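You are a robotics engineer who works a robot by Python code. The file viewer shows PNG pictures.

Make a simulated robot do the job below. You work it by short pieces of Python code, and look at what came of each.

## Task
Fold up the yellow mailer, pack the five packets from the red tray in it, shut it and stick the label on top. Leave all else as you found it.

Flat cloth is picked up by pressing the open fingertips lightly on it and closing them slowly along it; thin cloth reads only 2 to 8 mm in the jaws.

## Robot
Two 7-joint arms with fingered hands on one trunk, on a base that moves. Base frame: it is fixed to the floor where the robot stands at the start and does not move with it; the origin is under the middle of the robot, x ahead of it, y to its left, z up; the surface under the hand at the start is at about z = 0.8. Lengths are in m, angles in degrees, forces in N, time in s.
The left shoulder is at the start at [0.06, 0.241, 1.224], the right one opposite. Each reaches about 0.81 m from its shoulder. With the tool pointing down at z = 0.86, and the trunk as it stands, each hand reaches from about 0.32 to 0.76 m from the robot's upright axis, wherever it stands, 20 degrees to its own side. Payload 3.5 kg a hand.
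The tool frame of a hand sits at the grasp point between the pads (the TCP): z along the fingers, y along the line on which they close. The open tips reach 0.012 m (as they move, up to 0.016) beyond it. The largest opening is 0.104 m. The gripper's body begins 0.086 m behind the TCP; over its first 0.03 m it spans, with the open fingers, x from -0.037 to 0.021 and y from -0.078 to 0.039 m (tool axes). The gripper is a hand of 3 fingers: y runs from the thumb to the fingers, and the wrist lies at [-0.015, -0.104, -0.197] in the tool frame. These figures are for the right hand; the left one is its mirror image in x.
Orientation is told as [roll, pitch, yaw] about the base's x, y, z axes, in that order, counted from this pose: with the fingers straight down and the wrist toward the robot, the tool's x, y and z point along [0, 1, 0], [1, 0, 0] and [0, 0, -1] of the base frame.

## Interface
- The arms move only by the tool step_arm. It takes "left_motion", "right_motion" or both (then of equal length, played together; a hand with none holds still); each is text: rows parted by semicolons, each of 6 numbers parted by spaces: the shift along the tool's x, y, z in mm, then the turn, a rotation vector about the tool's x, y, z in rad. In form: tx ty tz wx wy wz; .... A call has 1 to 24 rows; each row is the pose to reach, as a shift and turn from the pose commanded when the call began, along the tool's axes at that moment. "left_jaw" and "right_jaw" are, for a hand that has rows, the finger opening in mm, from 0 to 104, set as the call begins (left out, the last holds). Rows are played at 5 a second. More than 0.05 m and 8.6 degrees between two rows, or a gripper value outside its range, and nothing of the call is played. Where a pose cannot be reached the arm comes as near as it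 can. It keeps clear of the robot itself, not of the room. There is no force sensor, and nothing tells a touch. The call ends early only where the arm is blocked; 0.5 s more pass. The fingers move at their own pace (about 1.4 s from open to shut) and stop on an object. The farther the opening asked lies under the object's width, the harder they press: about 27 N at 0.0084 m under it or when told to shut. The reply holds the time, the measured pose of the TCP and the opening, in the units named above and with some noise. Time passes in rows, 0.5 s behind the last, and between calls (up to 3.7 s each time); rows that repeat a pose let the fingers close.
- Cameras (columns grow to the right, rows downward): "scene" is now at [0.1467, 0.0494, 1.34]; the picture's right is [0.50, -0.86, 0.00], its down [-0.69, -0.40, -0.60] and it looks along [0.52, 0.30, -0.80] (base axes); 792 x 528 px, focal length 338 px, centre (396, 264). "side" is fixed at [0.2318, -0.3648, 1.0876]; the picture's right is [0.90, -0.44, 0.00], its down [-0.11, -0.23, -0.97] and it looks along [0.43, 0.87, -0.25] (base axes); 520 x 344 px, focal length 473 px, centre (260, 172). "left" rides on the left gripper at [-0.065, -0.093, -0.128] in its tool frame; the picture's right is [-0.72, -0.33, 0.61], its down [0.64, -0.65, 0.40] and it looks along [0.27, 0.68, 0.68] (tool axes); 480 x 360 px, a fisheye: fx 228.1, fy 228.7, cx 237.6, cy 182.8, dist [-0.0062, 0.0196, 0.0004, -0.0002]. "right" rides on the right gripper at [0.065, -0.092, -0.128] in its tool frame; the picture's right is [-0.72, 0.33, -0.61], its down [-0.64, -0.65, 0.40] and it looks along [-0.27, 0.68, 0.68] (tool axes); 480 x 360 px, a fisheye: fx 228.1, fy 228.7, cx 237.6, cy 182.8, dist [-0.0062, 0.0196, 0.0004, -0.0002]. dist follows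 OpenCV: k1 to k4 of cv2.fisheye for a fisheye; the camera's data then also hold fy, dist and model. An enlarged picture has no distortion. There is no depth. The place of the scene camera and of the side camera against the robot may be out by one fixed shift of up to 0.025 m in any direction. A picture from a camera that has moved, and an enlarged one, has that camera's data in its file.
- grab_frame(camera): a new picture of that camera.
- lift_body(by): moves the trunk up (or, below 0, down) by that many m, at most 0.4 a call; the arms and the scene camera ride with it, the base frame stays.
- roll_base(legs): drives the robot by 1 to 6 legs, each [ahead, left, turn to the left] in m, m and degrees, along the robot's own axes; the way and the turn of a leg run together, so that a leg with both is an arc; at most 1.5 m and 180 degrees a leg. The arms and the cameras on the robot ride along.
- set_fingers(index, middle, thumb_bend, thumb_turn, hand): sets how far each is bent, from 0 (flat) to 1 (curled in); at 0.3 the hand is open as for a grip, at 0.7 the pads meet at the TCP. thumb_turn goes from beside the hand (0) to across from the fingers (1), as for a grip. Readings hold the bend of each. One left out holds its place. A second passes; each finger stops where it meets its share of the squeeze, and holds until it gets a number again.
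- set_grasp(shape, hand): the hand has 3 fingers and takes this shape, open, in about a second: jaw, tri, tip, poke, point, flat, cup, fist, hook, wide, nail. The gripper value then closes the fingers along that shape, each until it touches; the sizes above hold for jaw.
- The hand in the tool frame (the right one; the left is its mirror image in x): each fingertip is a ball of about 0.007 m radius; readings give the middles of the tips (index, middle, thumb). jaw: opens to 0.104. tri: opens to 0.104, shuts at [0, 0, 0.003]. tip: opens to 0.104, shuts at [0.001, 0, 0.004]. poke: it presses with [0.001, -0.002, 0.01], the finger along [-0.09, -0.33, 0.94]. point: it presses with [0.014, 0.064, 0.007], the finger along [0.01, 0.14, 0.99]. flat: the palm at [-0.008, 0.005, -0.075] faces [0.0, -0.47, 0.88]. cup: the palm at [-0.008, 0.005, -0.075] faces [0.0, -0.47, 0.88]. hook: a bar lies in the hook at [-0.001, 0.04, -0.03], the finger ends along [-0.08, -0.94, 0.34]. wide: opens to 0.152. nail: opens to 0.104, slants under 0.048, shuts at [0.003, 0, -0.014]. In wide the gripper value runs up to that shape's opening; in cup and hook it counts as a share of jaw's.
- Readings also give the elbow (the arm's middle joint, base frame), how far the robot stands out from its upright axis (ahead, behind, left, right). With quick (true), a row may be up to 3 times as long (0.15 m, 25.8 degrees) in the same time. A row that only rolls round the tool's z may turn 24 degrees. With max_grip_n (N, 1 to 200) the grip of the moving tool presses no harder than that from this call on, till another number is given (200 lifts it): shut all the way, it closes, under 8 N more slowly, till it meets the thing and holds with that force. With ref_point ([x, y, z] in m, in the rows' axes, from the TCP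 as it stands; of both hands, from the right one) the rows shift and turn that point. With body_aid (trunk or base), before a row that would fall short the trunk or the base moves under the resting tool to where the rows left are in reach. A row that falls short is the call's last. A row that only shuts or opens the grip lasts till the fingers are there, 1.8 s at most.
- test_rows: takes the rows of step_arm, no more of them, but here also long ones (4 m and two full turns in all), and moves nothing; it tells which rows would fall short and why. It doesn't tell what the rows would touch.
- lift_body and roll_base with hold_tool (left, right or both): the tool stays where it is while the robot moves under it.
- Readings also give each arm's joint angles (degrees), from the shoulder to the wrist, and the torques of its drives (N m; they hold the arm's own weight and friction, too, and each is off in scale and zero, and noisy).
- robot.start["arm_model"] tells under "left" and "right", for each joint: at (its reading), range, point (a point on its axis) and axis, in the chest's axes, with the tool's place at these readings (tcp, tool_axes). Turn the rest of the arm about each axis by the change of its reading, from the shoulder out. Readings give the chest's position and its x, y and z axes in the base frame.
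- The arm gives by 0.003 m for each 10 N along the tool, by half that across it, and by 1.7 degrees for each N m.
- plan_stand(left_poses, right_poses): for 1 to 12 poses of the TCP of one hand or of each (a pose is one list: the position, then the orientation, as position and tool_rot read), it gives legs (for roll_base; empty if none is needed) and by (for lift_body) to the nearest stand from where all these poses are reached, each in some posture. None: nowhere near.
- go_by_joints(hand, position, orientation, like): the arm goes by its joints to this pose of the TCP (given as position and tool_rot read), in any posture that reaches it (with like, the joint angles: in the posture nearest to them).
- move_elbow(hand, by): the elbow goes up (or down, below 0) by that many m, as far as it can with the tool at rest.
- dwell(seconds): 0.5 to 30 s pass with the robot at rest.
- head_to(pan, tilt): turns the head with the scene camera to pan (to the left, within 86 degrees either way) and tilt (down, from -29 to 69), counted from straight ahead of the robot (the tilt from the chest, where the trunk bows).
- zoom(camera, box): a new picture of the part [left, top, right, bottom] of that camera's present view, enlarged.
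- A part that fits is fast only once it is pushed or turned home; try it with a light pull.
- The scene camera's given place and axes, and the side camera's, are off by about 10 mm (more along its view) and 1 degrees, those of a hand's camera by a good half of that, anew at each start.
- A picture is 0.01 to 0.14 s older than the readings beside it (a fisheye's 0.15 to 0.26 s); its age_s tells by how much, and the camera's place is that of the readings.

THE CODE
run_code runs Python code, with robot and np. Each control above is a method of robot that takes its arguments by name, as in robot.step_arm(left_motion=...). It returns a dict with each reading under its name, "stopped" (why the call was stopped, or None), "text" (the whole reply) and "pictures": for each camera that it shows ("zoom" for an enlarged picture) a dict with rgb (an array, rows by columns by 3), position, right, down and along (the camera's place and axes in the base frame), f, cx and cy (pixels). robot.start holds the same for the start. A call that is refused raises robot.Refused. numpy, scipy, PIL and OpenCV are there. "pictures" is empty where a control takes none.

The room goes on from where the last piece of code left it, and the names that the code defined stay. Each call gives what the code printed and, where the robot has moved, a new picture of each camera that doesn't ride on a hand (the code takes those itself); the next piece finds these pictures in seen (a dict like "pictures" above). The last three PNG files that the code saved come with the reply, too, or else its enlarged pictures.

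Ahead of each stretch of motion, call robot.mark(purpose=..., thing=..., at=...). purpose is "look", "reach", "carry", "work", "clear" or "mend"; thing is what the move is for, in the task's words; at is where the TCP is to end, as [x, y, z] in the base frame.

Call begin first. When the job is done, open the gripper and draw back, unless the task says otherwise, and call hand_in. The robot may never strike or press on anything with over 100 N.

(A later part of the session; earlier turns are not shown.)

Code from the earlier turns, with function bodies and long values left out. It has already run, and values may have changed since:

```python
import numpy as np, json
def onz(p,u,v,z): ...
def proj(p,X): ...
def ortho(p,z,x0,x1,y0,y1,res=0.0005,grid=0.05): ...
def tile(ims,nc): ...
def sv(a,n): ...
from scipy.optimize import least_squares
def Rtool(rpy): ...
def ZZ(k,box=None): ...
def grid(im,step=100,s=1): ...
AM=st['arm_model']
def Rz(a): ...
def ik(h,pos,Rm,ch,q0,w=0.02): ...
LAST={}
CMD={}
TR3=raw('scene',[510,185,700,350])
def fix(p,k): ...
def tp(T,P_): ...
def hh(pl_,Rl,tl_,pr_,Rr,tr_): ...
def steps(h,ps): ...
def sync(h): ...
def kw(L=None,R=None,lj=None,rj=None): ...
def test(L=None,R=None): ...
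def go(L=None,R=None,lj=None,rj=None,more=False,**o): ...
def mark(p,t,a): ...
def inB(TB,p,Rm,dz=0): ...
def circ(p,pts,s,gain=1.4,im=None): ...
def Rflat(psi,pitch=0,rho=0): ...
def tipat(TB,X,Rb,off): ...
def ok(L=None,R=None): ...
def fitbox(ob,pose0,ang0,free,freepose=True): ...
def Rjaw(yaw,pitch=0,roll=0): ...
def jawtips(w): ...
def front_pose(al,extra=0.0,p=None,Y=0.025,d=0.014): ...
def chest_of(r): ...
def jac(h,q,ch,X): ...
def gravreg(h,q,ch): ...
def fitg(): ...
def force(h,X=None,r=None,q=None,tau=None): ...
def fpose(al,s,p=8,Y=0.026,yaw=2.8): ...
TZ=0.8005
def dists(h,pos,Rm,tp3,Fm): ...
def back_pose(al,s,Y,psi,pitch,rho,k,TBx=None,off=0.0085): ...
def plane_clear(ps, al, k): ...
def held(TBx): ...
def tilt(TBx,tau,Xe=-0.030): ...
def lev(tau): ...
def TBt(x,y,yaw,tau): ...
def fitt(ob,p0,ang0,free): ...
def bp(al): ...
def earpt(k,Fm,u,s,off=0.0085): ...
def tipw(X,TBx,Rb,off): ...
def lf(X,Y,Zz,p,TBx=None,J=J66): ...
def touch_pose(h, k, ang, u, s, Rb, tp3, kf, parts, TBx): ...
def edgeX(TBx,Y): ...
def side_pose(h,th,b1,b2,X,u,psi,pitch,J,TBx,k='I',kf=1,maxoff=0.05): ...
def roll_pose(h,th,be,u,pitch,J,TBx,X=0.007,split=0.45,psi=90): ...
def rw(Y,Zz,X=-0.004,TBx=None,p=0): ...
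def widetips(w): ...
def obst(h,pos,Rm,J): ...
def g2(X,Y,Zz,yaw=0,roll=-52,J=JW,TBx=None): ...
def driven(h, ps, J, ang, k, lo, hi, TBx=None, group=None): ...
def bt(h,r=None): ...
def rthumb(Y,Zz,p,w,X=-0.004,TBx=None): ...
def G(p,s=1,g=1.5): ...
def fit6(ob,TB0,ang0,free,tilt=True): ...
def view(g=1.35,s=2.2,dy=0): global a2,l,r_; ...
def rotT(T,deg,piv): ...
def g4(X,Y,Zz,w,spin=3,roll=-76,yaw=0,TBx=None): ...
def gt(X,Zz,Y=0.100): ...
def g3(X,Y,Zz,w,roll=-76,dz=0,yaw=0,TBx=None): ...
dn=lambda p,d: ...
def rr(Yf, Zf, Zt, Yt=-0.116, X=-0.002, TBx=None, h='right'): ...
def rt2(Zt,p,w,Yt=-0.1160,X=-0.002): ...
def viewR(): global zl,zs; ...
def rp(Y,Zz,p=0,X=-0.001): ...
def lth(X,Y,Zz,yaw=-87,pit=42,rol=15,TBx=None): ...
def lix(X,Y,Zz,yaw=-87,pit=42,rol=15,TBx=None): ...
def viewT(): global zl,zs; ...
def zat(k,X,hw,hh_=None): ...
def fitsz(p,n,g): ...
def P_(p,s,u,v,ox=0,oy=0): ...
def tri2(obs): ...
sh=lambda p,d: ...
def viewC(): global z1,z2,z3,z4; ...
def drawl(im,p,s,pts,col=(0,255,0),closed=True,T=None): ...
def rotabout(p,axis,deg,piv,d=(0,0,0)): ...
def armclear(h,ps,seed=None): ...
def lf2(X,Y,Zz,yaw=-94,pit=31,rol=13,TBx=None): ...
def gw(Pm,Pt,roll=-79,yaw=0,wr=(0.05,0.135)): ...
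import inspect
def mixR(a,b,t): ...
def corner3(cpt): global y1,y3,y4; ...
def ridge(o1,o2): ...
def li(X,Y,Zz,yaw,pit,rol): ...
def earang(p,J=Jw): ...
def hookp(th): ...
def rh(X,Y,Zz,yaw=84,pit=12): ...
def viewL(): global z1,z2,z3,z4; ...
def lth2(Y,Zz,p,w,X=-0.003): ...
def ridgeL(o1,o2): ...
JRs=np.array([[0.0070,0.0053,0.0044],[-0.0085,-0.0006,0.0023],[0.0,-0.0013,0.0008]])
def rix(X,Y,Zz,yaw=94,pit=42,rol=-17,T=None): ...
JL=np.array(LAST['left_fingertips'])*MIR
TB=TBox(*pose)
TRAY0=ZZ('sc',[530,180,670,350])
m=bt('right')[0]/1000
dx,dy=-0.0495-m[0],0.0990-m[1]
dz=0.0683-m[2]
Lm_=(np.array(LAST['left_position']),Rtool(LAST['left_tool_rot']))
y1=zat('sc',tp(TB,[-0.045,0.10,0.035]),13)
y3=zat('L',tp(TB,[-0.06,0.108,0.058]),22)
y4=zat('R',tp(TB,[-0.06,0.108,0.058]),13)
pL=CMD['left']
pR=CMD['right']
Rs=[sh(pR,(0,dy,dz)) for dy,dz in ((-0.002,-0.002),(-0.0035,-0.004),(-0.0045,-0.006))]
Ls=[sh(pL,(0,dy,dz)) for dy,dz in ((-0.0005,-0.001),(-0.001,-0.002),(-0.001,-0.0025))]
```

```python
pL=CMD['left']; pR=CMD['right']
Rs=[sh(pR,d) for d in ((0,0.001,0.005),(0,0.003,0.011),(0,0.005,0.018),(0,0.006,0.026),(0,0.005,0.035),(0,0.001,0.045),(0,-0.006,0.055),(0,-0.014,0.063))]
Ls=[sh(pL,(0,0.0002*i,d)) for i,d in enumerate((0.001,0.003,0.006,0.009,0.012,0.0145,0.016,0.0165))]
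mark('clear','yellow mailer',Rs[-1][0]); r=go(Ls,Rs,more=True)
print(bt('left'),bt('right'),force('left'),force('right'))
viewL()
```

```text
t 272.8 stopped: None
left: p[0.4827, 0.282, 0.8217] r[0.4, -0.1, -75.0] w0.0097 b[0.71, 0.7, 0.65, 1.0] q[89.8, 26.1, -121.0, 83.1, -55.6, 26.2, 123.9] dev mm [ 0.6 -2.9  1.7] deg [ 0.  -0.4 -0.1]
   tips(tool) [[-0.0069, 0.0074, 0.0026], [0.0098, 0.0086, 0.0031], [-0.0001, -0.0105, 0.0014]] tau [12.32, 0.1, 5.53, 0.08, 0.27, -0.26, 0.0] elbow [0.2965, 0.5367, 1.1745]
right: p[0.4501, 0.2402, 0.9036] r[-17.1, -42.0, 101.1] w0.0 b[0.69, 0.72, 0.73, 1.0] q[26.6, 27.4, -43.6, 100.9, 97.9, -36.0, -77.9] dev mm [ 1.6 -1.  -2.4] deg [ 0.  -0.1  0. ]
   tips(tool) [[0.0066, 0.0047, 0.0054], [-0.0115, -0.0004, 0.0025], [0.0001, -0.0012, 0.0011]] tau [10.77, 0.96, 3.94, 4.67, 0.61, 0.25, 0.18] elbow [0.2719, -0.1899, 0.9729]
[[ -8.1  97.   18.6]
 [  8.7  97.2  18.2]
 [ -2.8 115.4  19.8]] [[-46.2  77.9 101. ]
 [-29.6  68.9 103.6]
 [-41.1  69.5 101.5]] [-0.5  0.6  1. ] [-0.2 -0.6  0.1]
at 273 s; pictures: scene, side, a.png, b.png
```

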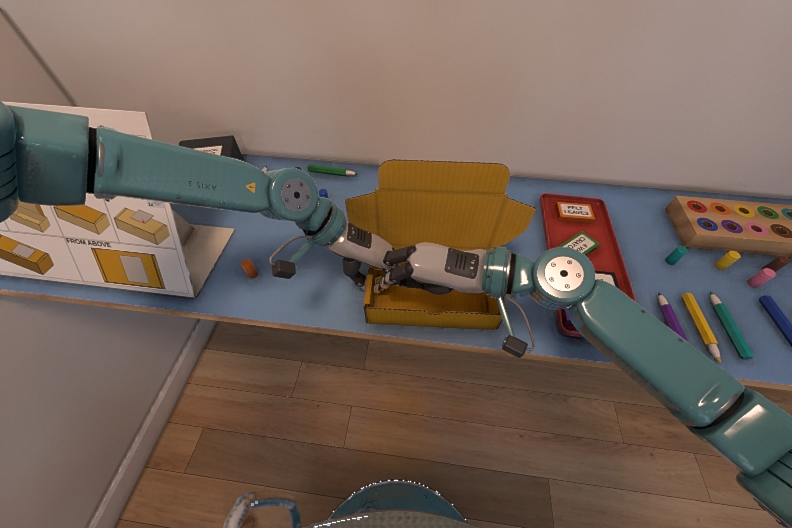

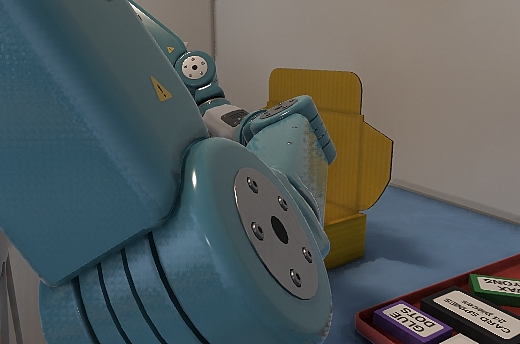

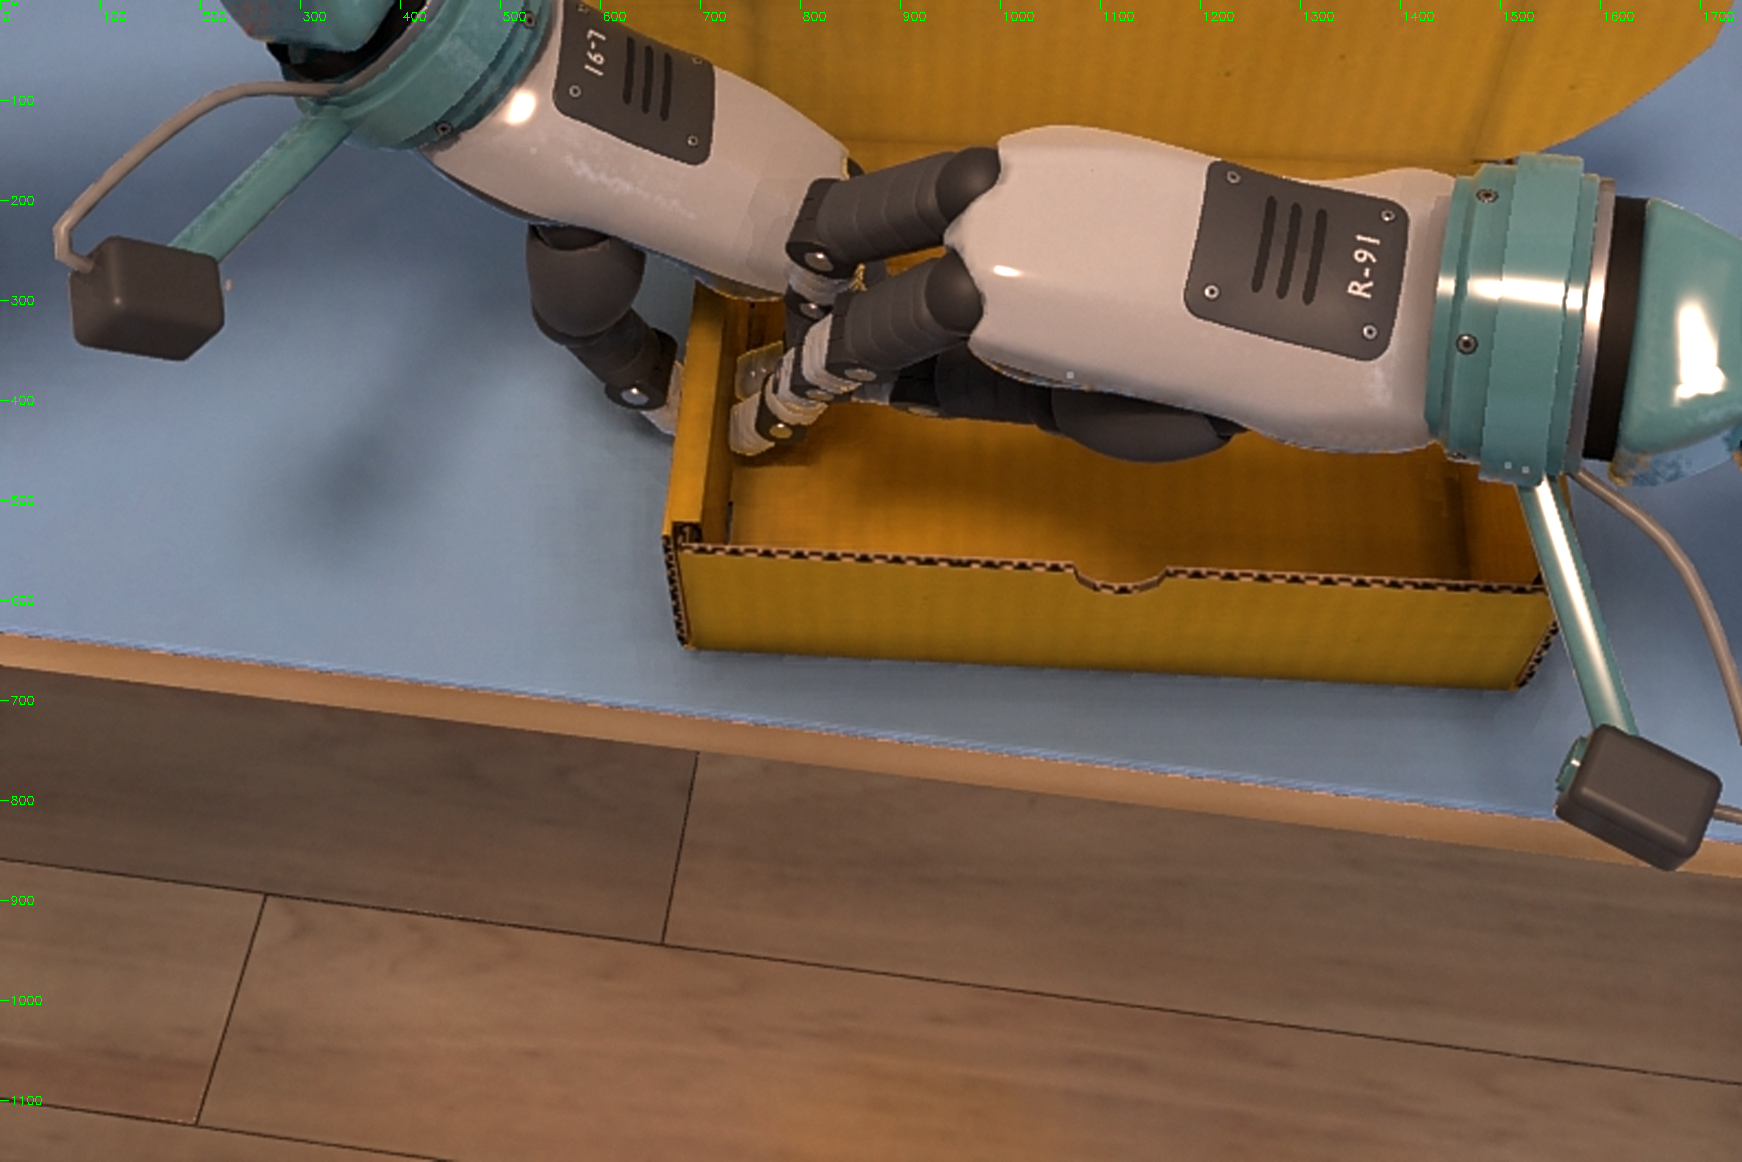

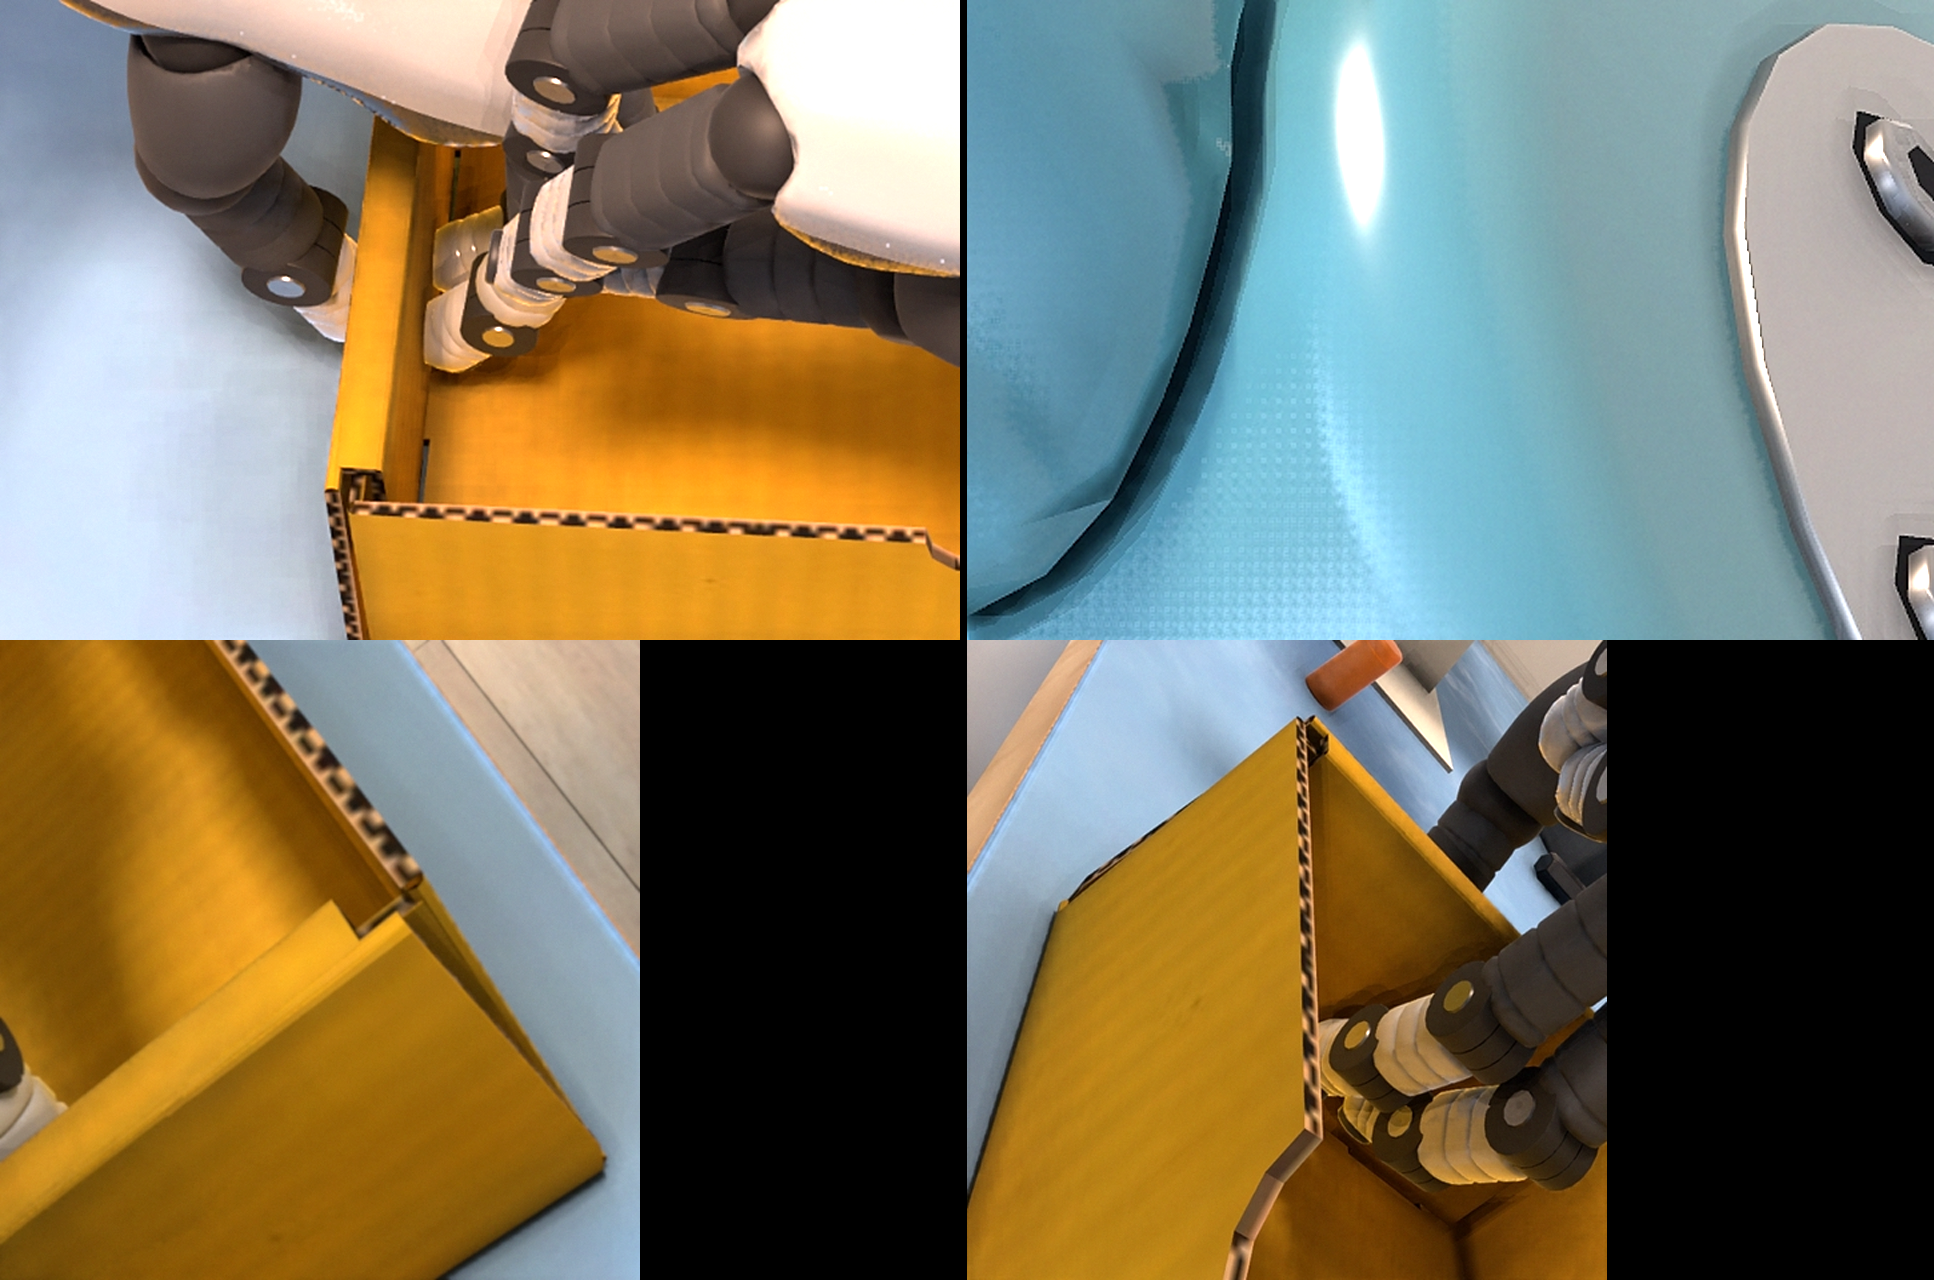

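```python
ridgeL([(381,470),None,(332,900),(1327,744)],[(333,490),None,(400,912),(1311,717)])
y4=zat('R',tp(TB,[0.035,0.1,0.005]),13); y5=ZZ('sd',[340,240,520,344])
sv(tile([fitsz(y4,640,3.2),fitsz(y5,640,1.8)],2),'b.png')
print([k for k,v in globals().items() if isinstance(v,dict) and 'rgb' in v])
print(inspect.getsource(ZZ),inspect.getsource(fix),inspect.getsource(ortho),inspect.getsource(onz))
```

```text
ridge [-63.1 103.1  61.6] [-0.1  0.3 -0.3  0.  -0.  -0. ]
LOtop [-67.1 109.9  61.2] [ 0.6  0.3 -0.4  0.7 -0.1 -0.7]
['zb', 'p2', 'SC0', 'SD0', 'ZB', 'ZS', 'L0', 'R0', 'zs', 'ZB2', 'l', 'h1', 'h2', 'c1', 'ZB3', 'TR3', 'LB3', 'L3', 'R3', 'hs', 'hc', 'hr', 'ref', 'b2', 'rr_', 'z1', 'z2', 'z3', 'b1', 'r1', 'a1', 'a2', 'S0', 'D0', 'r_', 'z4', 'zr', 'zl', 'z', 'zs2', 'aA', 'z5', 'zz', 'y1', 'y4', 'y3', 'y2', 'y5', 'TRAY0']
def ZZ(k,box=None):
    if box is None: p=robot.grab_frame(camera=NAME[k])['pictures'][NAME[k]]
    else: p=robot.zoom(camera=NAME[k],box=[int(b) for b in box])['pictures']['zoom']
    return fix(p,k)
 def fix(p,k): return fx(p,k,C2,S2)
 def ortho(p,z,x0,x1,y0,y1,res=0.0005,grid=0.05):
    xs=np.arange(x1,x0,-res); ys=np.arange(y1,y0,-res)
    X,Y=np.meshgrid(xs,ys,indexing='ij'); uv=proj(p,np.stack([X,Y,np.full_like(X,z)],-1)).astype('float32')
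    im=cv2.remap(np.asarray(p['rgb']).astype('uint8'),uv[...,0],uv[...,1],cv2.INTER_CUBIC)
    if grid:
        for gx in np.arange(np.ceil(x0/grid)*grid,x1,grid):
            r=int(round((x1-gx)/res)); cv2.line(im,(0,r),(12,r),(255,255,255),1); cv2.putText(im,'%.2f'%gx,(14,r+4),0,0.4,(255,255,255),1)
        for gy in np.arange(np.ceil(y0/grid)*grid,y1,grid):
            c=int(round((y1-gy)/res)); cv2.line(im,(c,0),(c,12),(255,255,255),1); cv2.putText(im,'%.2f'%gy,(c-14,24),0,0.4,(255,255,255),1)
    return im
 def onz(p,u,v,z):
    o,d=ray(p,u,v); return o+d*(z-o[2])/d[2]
at 273 s; pictures: b.png
```

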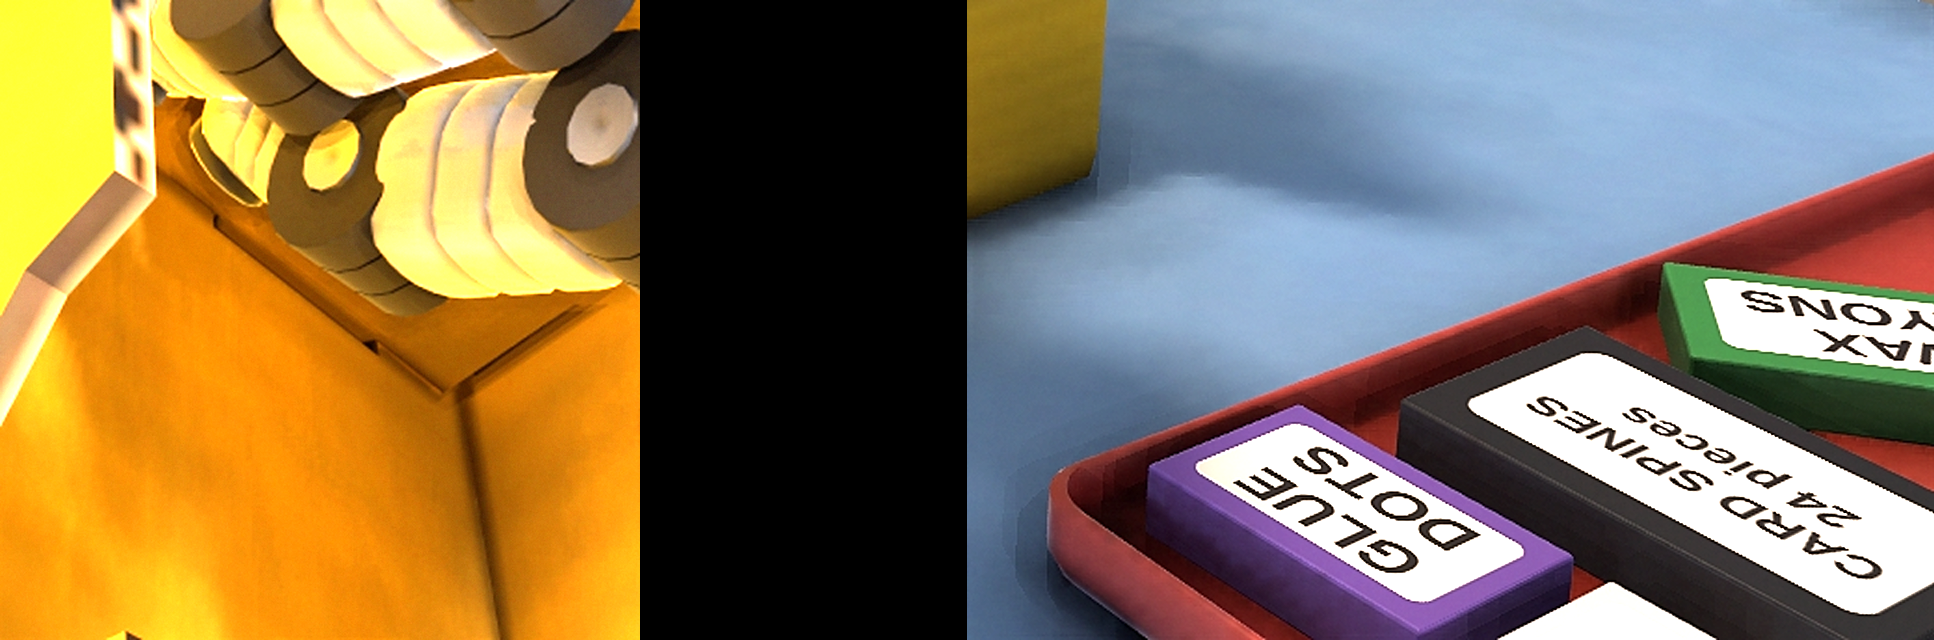

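```python
TRf=fix(TR3,'sc'); SDT=y5
print(TR3['position'],TRAY0['position'],TRf['rgb'].shape,TRAY0['rgb'].shape,SDT['rgb'].shape)
sv(grid(G(TRf,2.2,1.4)),'a.png'); sv(grid(G(TRAY0,2.2,1.4)),'b.png')
sT=1800/SDT['rgb'].shape[1]; sv(grid(G(SDT,sT,1.6)),'c.png')
```

```text
[0.185  0.1647 1.3384] [0.17473379 0.16760722 1.31723015] (528, 792, 3) (528, 792, 3) (344, 520, 3)
at 273 s; pictures: a.png, b.png, c.png
```

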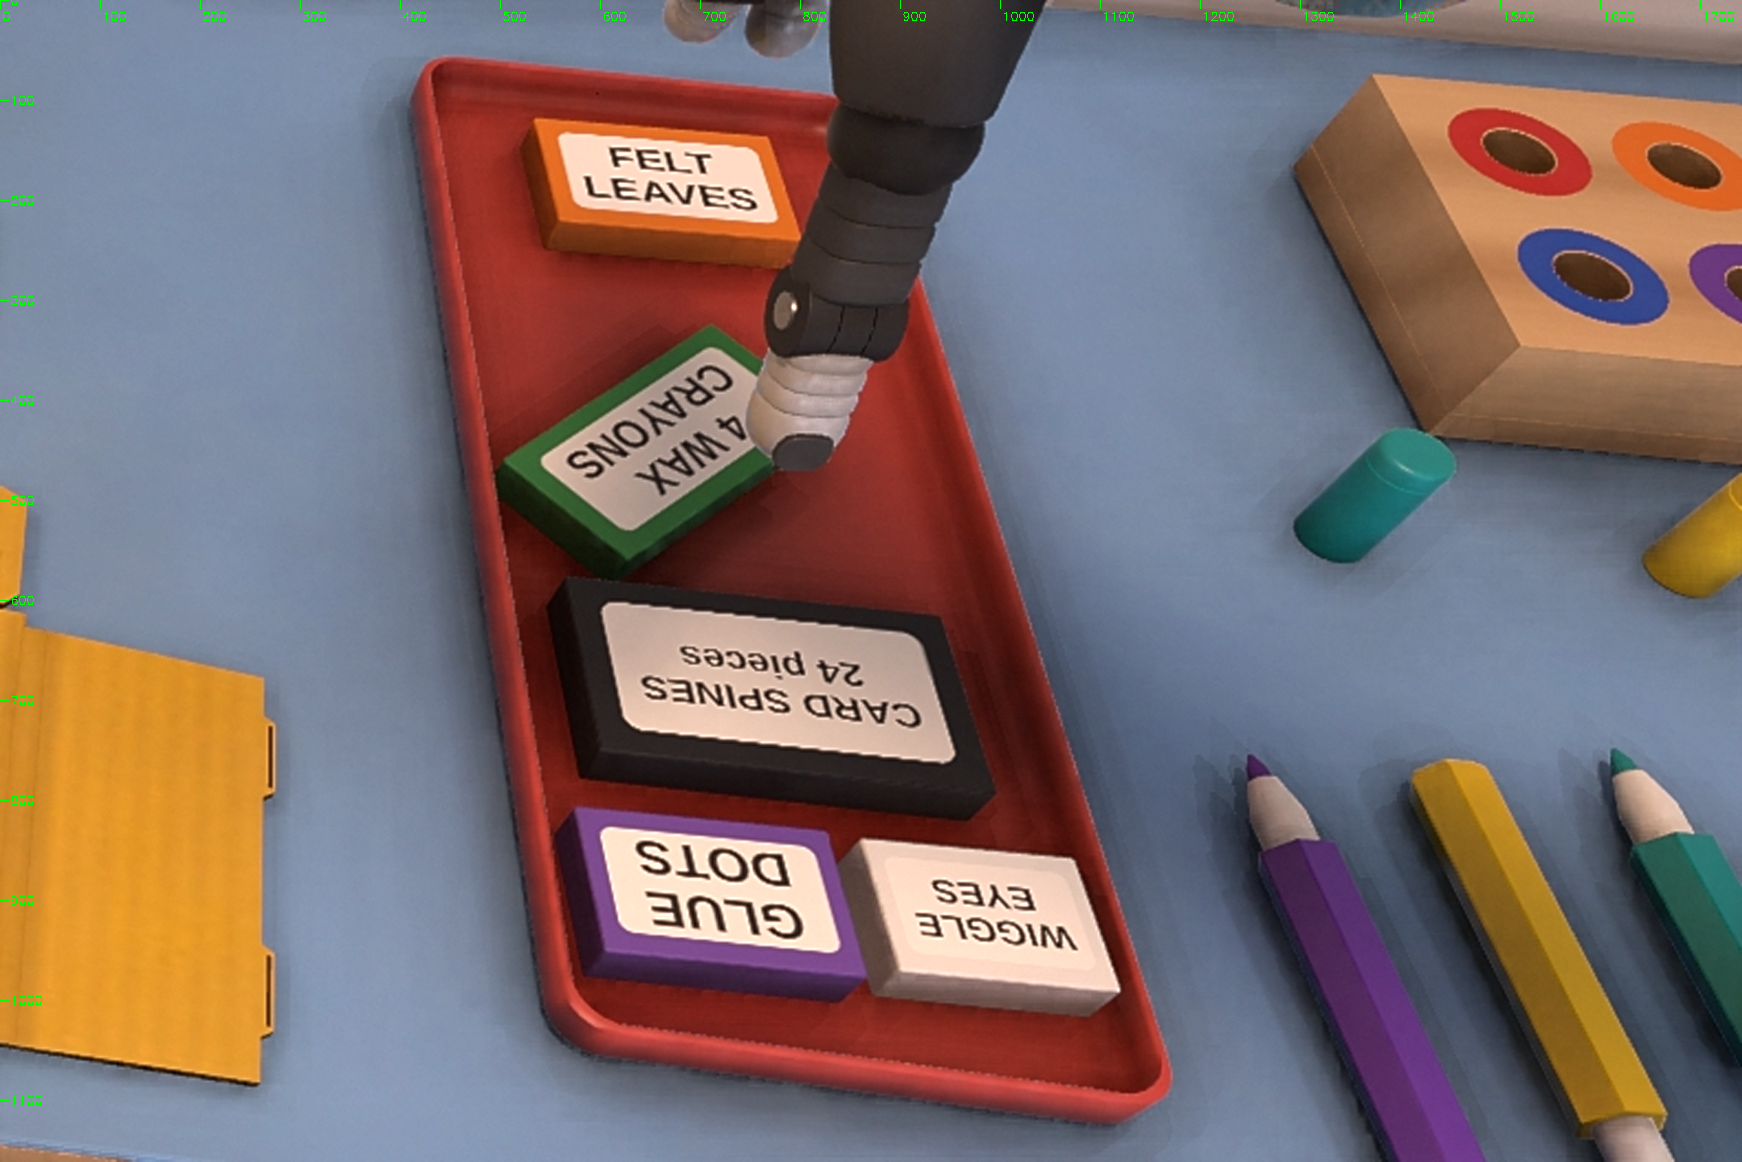

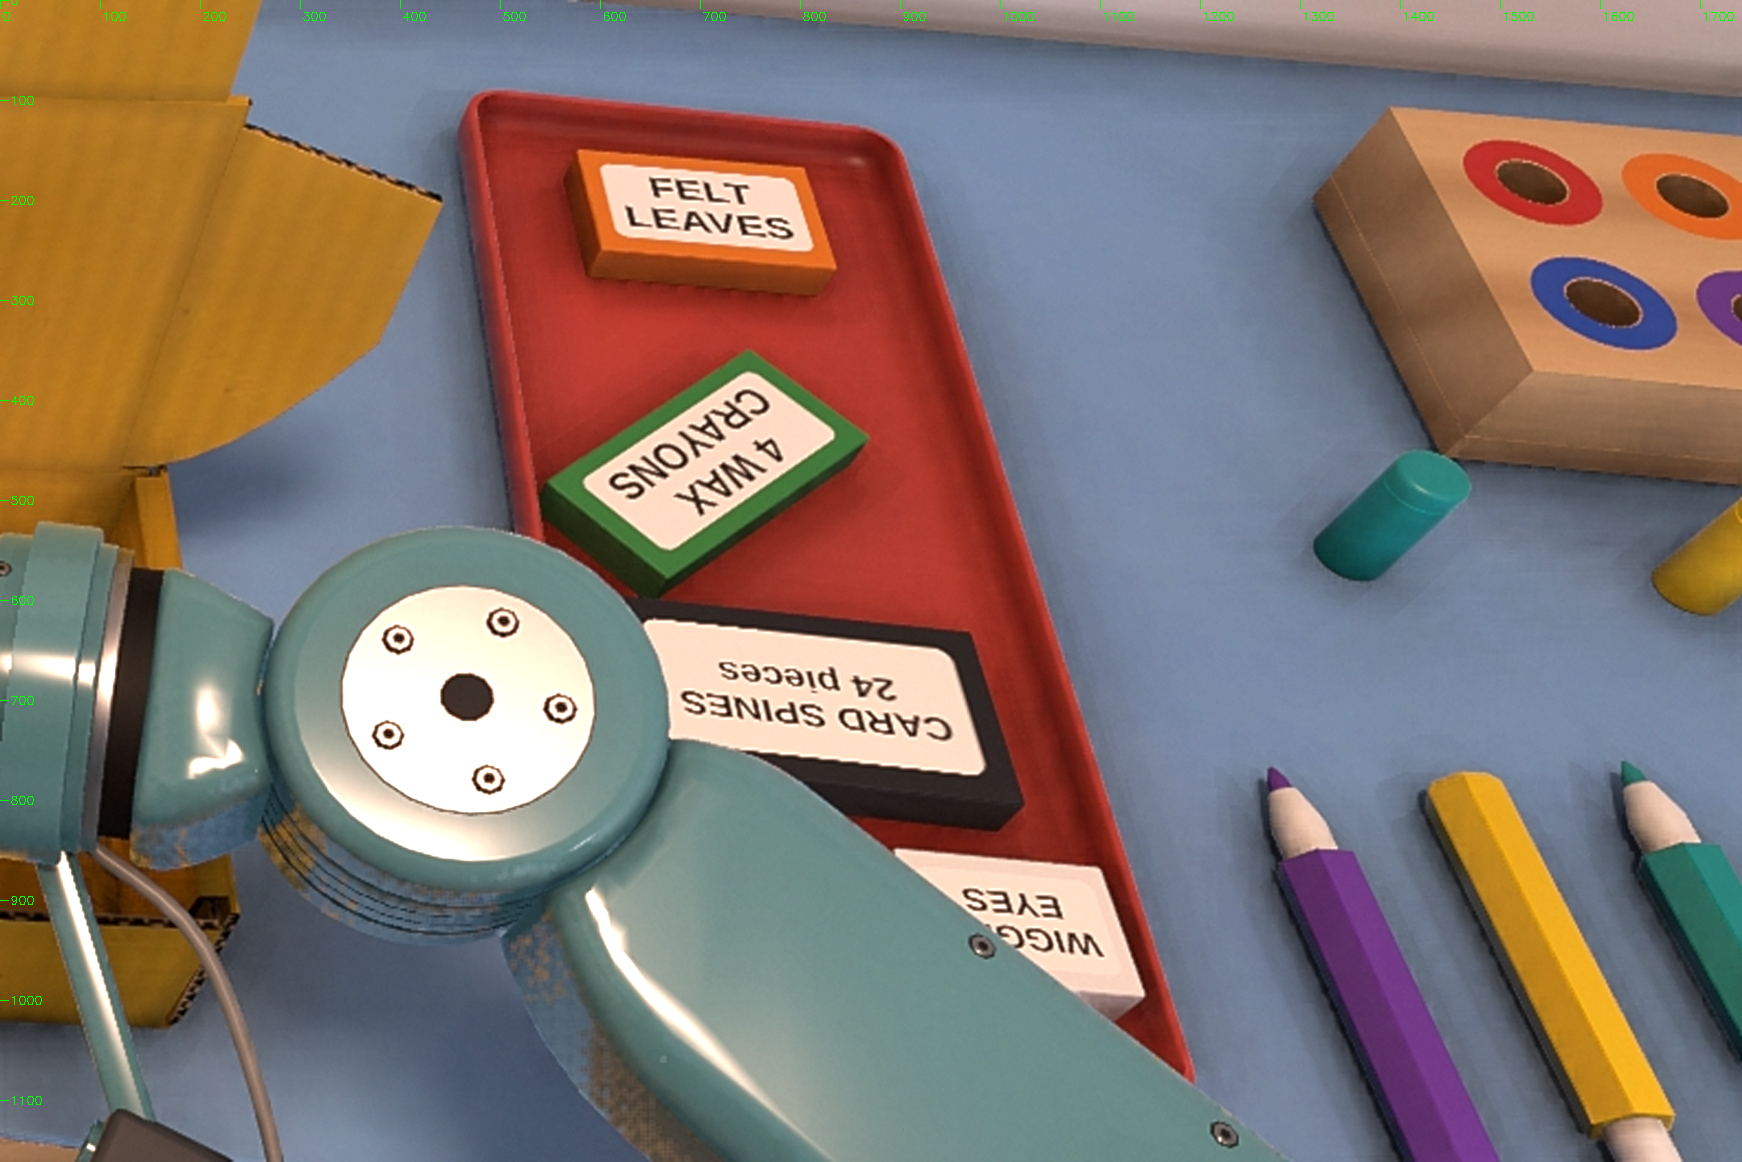

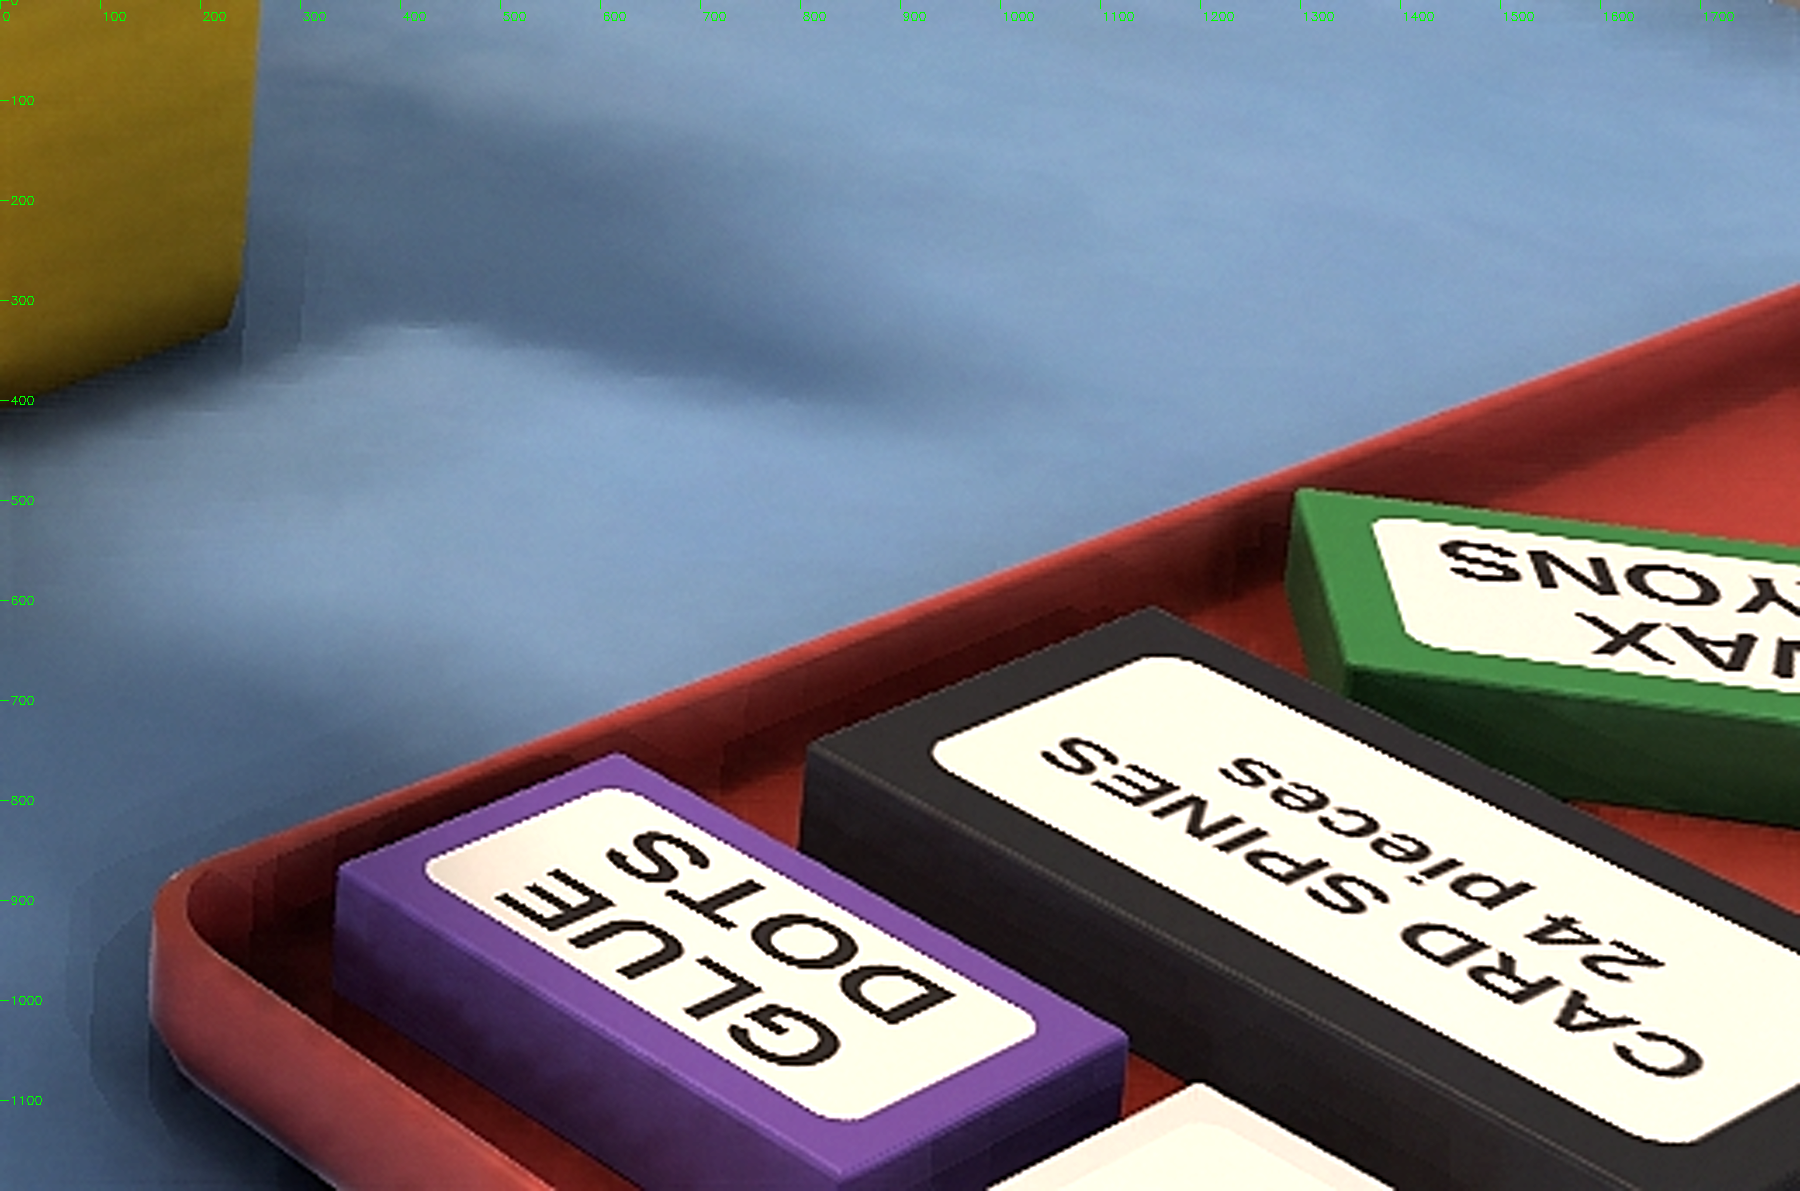

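```python
def cub(v,a,b,top,zf=0.803):
    x,y,yw,L_,W_,zt=v; return np.r_[np.array([x,y])+(Rz(yw)@np.array([b*W_/2,a*L_/2,0]))[:2], zt if top else zf]
def fitcub(ob,v0,zf=0.803,fixs=None):
    def f(v):
        o=[]
        for p,s,u,w_,a,b,t in ob:
            X=cub(v,a,b,t,zf); o+=list((proj(p,X)-((np.array([u,w_])+.5)/s-.5))/p['f']*np.linalg.norm(X-p['position'])*1000)
        if fixs is not None: o+=list((np.array(v[3:])-fixs)*3000)
        return np.array(o)
    s=least_squares(f,v0,x_scale=[.001,.001,1,.001,.001,.001]); n=2*len(ob); return s.x,np.round(np.hypot(s.fun[:n:2],s.fun[1:n:2]),1)
T_=(TRf,2.2); U_=(TRAY0,2.2); S_=(SDT,sT)
OB={'glue':[(*T_,575,808,1,1,1),(*T_,828,831,-1,1,1),(*T_,866,978,-1,-1,1),(*T_,603,950,1,-1,1),(*T_,582,976,1,-1,0),(*T_,840,1002,-1,-1,0),(*S_,618,753,1,1,1),(*S_,340,865,1,-1,1),(*S_,840,1175,-1,-1,1),(*S_,1128,1038,-1,1,1),(*S_,333,990,1,-1,0)],
 'eyes':[(*T_,862,839,1,1,1),(*T_,1075,858,-1,1,1),(*T_,1120,993,-1,-1,1),(*T_,900,968,1,-1,1),(*T_,872,995,1,-1,0),(*T_,1088,1016,-1,-1,0),(*S_,1200,1082,1,1,1),(*U_,1100,868,-1,1,1),(*U_,1145,996,-1,-1,1)],
 'spines':[(*T_,566,577,1,1,1),(*T_,941,617,-1,1,1),(*T_,996,795,-1,-1,1),(*T_,598,750,1,-1,1),(*T_,579,777,1,-1,0),(*T_,968,820,-1,-1,0),(*S_,1155,605,1,1,1),(*S_,808,745,1,-1,1),(*S_,800,848,1,-1,0),(*U_,971,634,-1,1,1),(*U_,1025,805,-1,-1,1)],
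 'cray':[(*U_,548,485,1,1,1),(*U_,750,350,-1,1,1),(*U_,869,438,-1,-1,1),(*U_,665,582,1,-1,1),(*U_,650,597,1,-1,0),(*S_,1297,489,1,1,1),(*S_,1349,665,1,-1,1),(*T_,505,459,1,1,1),(*T_,712,324,-1,1,1),(*T_,626,562,1,-1,1)],
 'felt':[(*U_,579,150,1,1,1),(*U_,805,168,-1,1,1),(*U_,837,268,-1,-1,1),(*U_,601,251,1,-1,1),(*U_,588,276,1,-1,0),(*U_,817,295,-1,-1,0),(*T_,535,119,1,1,1),(*T_,768,137,-1,1,1),(*T_,557,222,1,-1,1),(*T_,545,248,1,-1,0)]}
V0={'glue':(0.52,-0.07,7),'eyes':(0.53,-0.13,7),'spines':(0.59,-0.09,7),'cray':(0.67,-0.07,55),'felt':(0.78,-0.09,7)}
PK={}
for k in OB:
    v,res=fitcub(OB[k],[*V0[k],0.06,0.04,0.818]); PK[k]=v; print(k,np.round(v,4),res)
# tray rim
for nm,(u,w_) in {'far-left':(415,62),'near-left':(548,1022),'near-right':(1180,1100),'left mid':(478,520),'near mid':(860,1058),'right mid':(1040,580)}.items():
    print(nm,np.round(onz(TRf,u/2.2,w_/2.2,0.815),4))
print(tri2([P_(TRf,2.2,555,1000),P_(SDT,sT,165,885)]))
```

```text
glue [ 0.5177 -0.0721  6.7675  0.0594  0.0385  0.8186] [0.5 0.2 0.9 0.7 1.4 1.7 0.3 0.3 0.8 0.4 2.1]
eyes [ 0.5267 -0.1343  7.3998  0.0495  0.0349  0.8178] [0.2 0.2 1.1 0.2 1.2 1.  1.4 0.2 0.5]
spines [ 0.5843 -0.0915  5.7242  0.0948  0.0534  0.8177] [0.7 0.4 0.7 0.8 1.6 1.4 1.2 0.8 3.6 0.5 0.3]
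cray [ 6.63200e-01 -7.30000e-02  4.79612e+01  8.87000e-02  4.05000e-02
  8.16800e-01] [1.  0.2 0.3 1.4 3.5 1.4 0.9 0.5 0.2 0.9]
felt [ 0.7711 -0.0803  6.7685  0.0694  0.0444  0.8145] [0.5 0.5 0.5 0.6 0.3 0.7 0.2 0.2 1.  0.1]
far-left [ 0.806  -0.0078  0.815 ]
near-left [ 0.4743 -0.0329  0.815 ]
near-right [ 0.488  -0.1707  0.815 ]
left mid [ 0.6222 -0.0216  0.815 ]
near mid [ 0.4818 -0.1017  0.815 ]
right mid [ 0.6365 -0.1645  0.815 ]
(array([ 0.48134338, -0.03497183,  0.81456304]), array([ 0.2, -0.5, -0.4,  0.3]))
at 273 s; pictures: none, as the robot has not moved
```

```python
for zf in (0.803,0.8045,0.806):
    print(zf,[ (k,np.round(np.sqrt((fitcub(OB[k],PK[k],zf)[1]**2).mean()),2), round(fitcub(OB[k],PK[k],zf)[0][5],4)) for k in OB])
for k in OB: PK[k]=fitcub(OB[k],PK[k],0.8055)[0]; print(k,np.round(PK[k],4))
for uv in ((700,10),(1100,47),(1700,93)): print('wall',np.round(onz(TRAY0,uv[0]/2.2,uv[1]/2.2,TZ),4))
for uv in ((500,91),(850,126)): print('far rim',np.round(onz(TRAY0,uv[0]/2.2,uv[1]/2.2,0.8146),4))
def pickp(k,z,pit=0,dyaw=0):
    v=PK[k]; Rm=Rjaw(v[2]+dyaw,pit); return (np.array([v[0],v[1],z])-Rm@np.array([-0.0015,0,0.0035]),Rm)
for k in PK:
    p=pickp(k,0.8125); q,err,mg,el=ik('right',*p,chest_of(LAST),[20,20,-30,80,10,0,0]); print(k,np.round(q),round(err,4),round(mg),np.round(el,3))
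print(AM['right']['range'])
p=pickp('felt',0.8125); print(robot.test_rows(**kw(None,[dn(p,-0.1),p]))['text'][:900])
```

```text
0.803 [('glue', np.float64(1.04), np.float64(0.8186)), ('eyes', np.float64(0.82), np.float64(0.8178)), ('spines', np.float64(1.4), np.float64(0.8177)), ('cray', np.float64(1.39), np.float64(0.8168)), ('felt', np.float64(0.53), np.float64(0.8145))]
0.8045 [('glue', np.float64(0.53), np.float64(0.8187)), ('eyes', np.float64(0.47), np.float64(0.8184)), ('spines', np.float64(0.86), np.float64(0.8181)), ('cray', np.float64(1.1), np.float64(0.8169)), ('felt', np.float64(0.53), np.float64(0.8159))]
0.806 [('glue', np.float64(0.39), np.float64(0.8189)), ('eyes', np.float64(0.3), np.float64(0.819)), ('spines', np.float64(0.47), np.float64(0.8186)), ('cray', np.float64(0.87), np.float64(0.8171)), ('felt', np.float64(0.53), np.float64(0.8174))]
glue [ 0.5174 -0.072   6.7292  0.0592  0.039   0.8188]
eyes [ 0.5259 -0.1336  6.9416  0.0491  0.0352  0.8188]
spines [ 0.5836 -0.0913  5.6254  0.094   0.0537  0.8184]
cray [ 6.62800e-01 -7.29000e-02  4.79443e+01  8.87000e-02  4.05000e-02
  8.17100e-01]
felt [ 0.7682 -0.0791  6.7691  0.069   0.0441  0.8169]
wall [ 0.8888 -0.0934  0.8005]
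wall [ 0.9009 -0.2239  0.8005]
wall [ 0.9236 -0.4145  0.8005]
far rim [ 0.8117 -0.0202  0.8146]
far rim [ 0.8211 -0.1287  0.8146]
glue [  4.  33. -12. 118.  15. -72.  30.] 0.0 26 [ 0.183 -0.246  0.967]
eyes [ -0.  42.  -6. 114.  25. -64.  28.] 0.0 30 [ 0.177 -0.29   0.998]
spines [ 16.  34. -14. 103.  20. -68.  26.] 0.0 41 [ 0.234 -0.242  0.979]
cray [ 52.  45. -55.  66.  81. -46. -31.] 0.0 64 [ 0.347 -0.253  1.077]
felt [ 59.  20. -29.  35.  32. -46.   4.] 0.0 33 [ 0.394 -0.135  1.071]
[[-66.0, 170.0], [-23.0, 147.0], [-147.0, 147.0], [2.0, 144.0], [-164.0, 164.0], [-115.0, 115.0], [-172.0, 172.0]]
every row is in reach
right fingertips at the last pose, as now bent (base frame): [[0.772, -0.072, 0.81], [0.768, -0.091, 0.813], [0.766, -0.079, 0.814]]
at 273 s; pictures: scene, side
```

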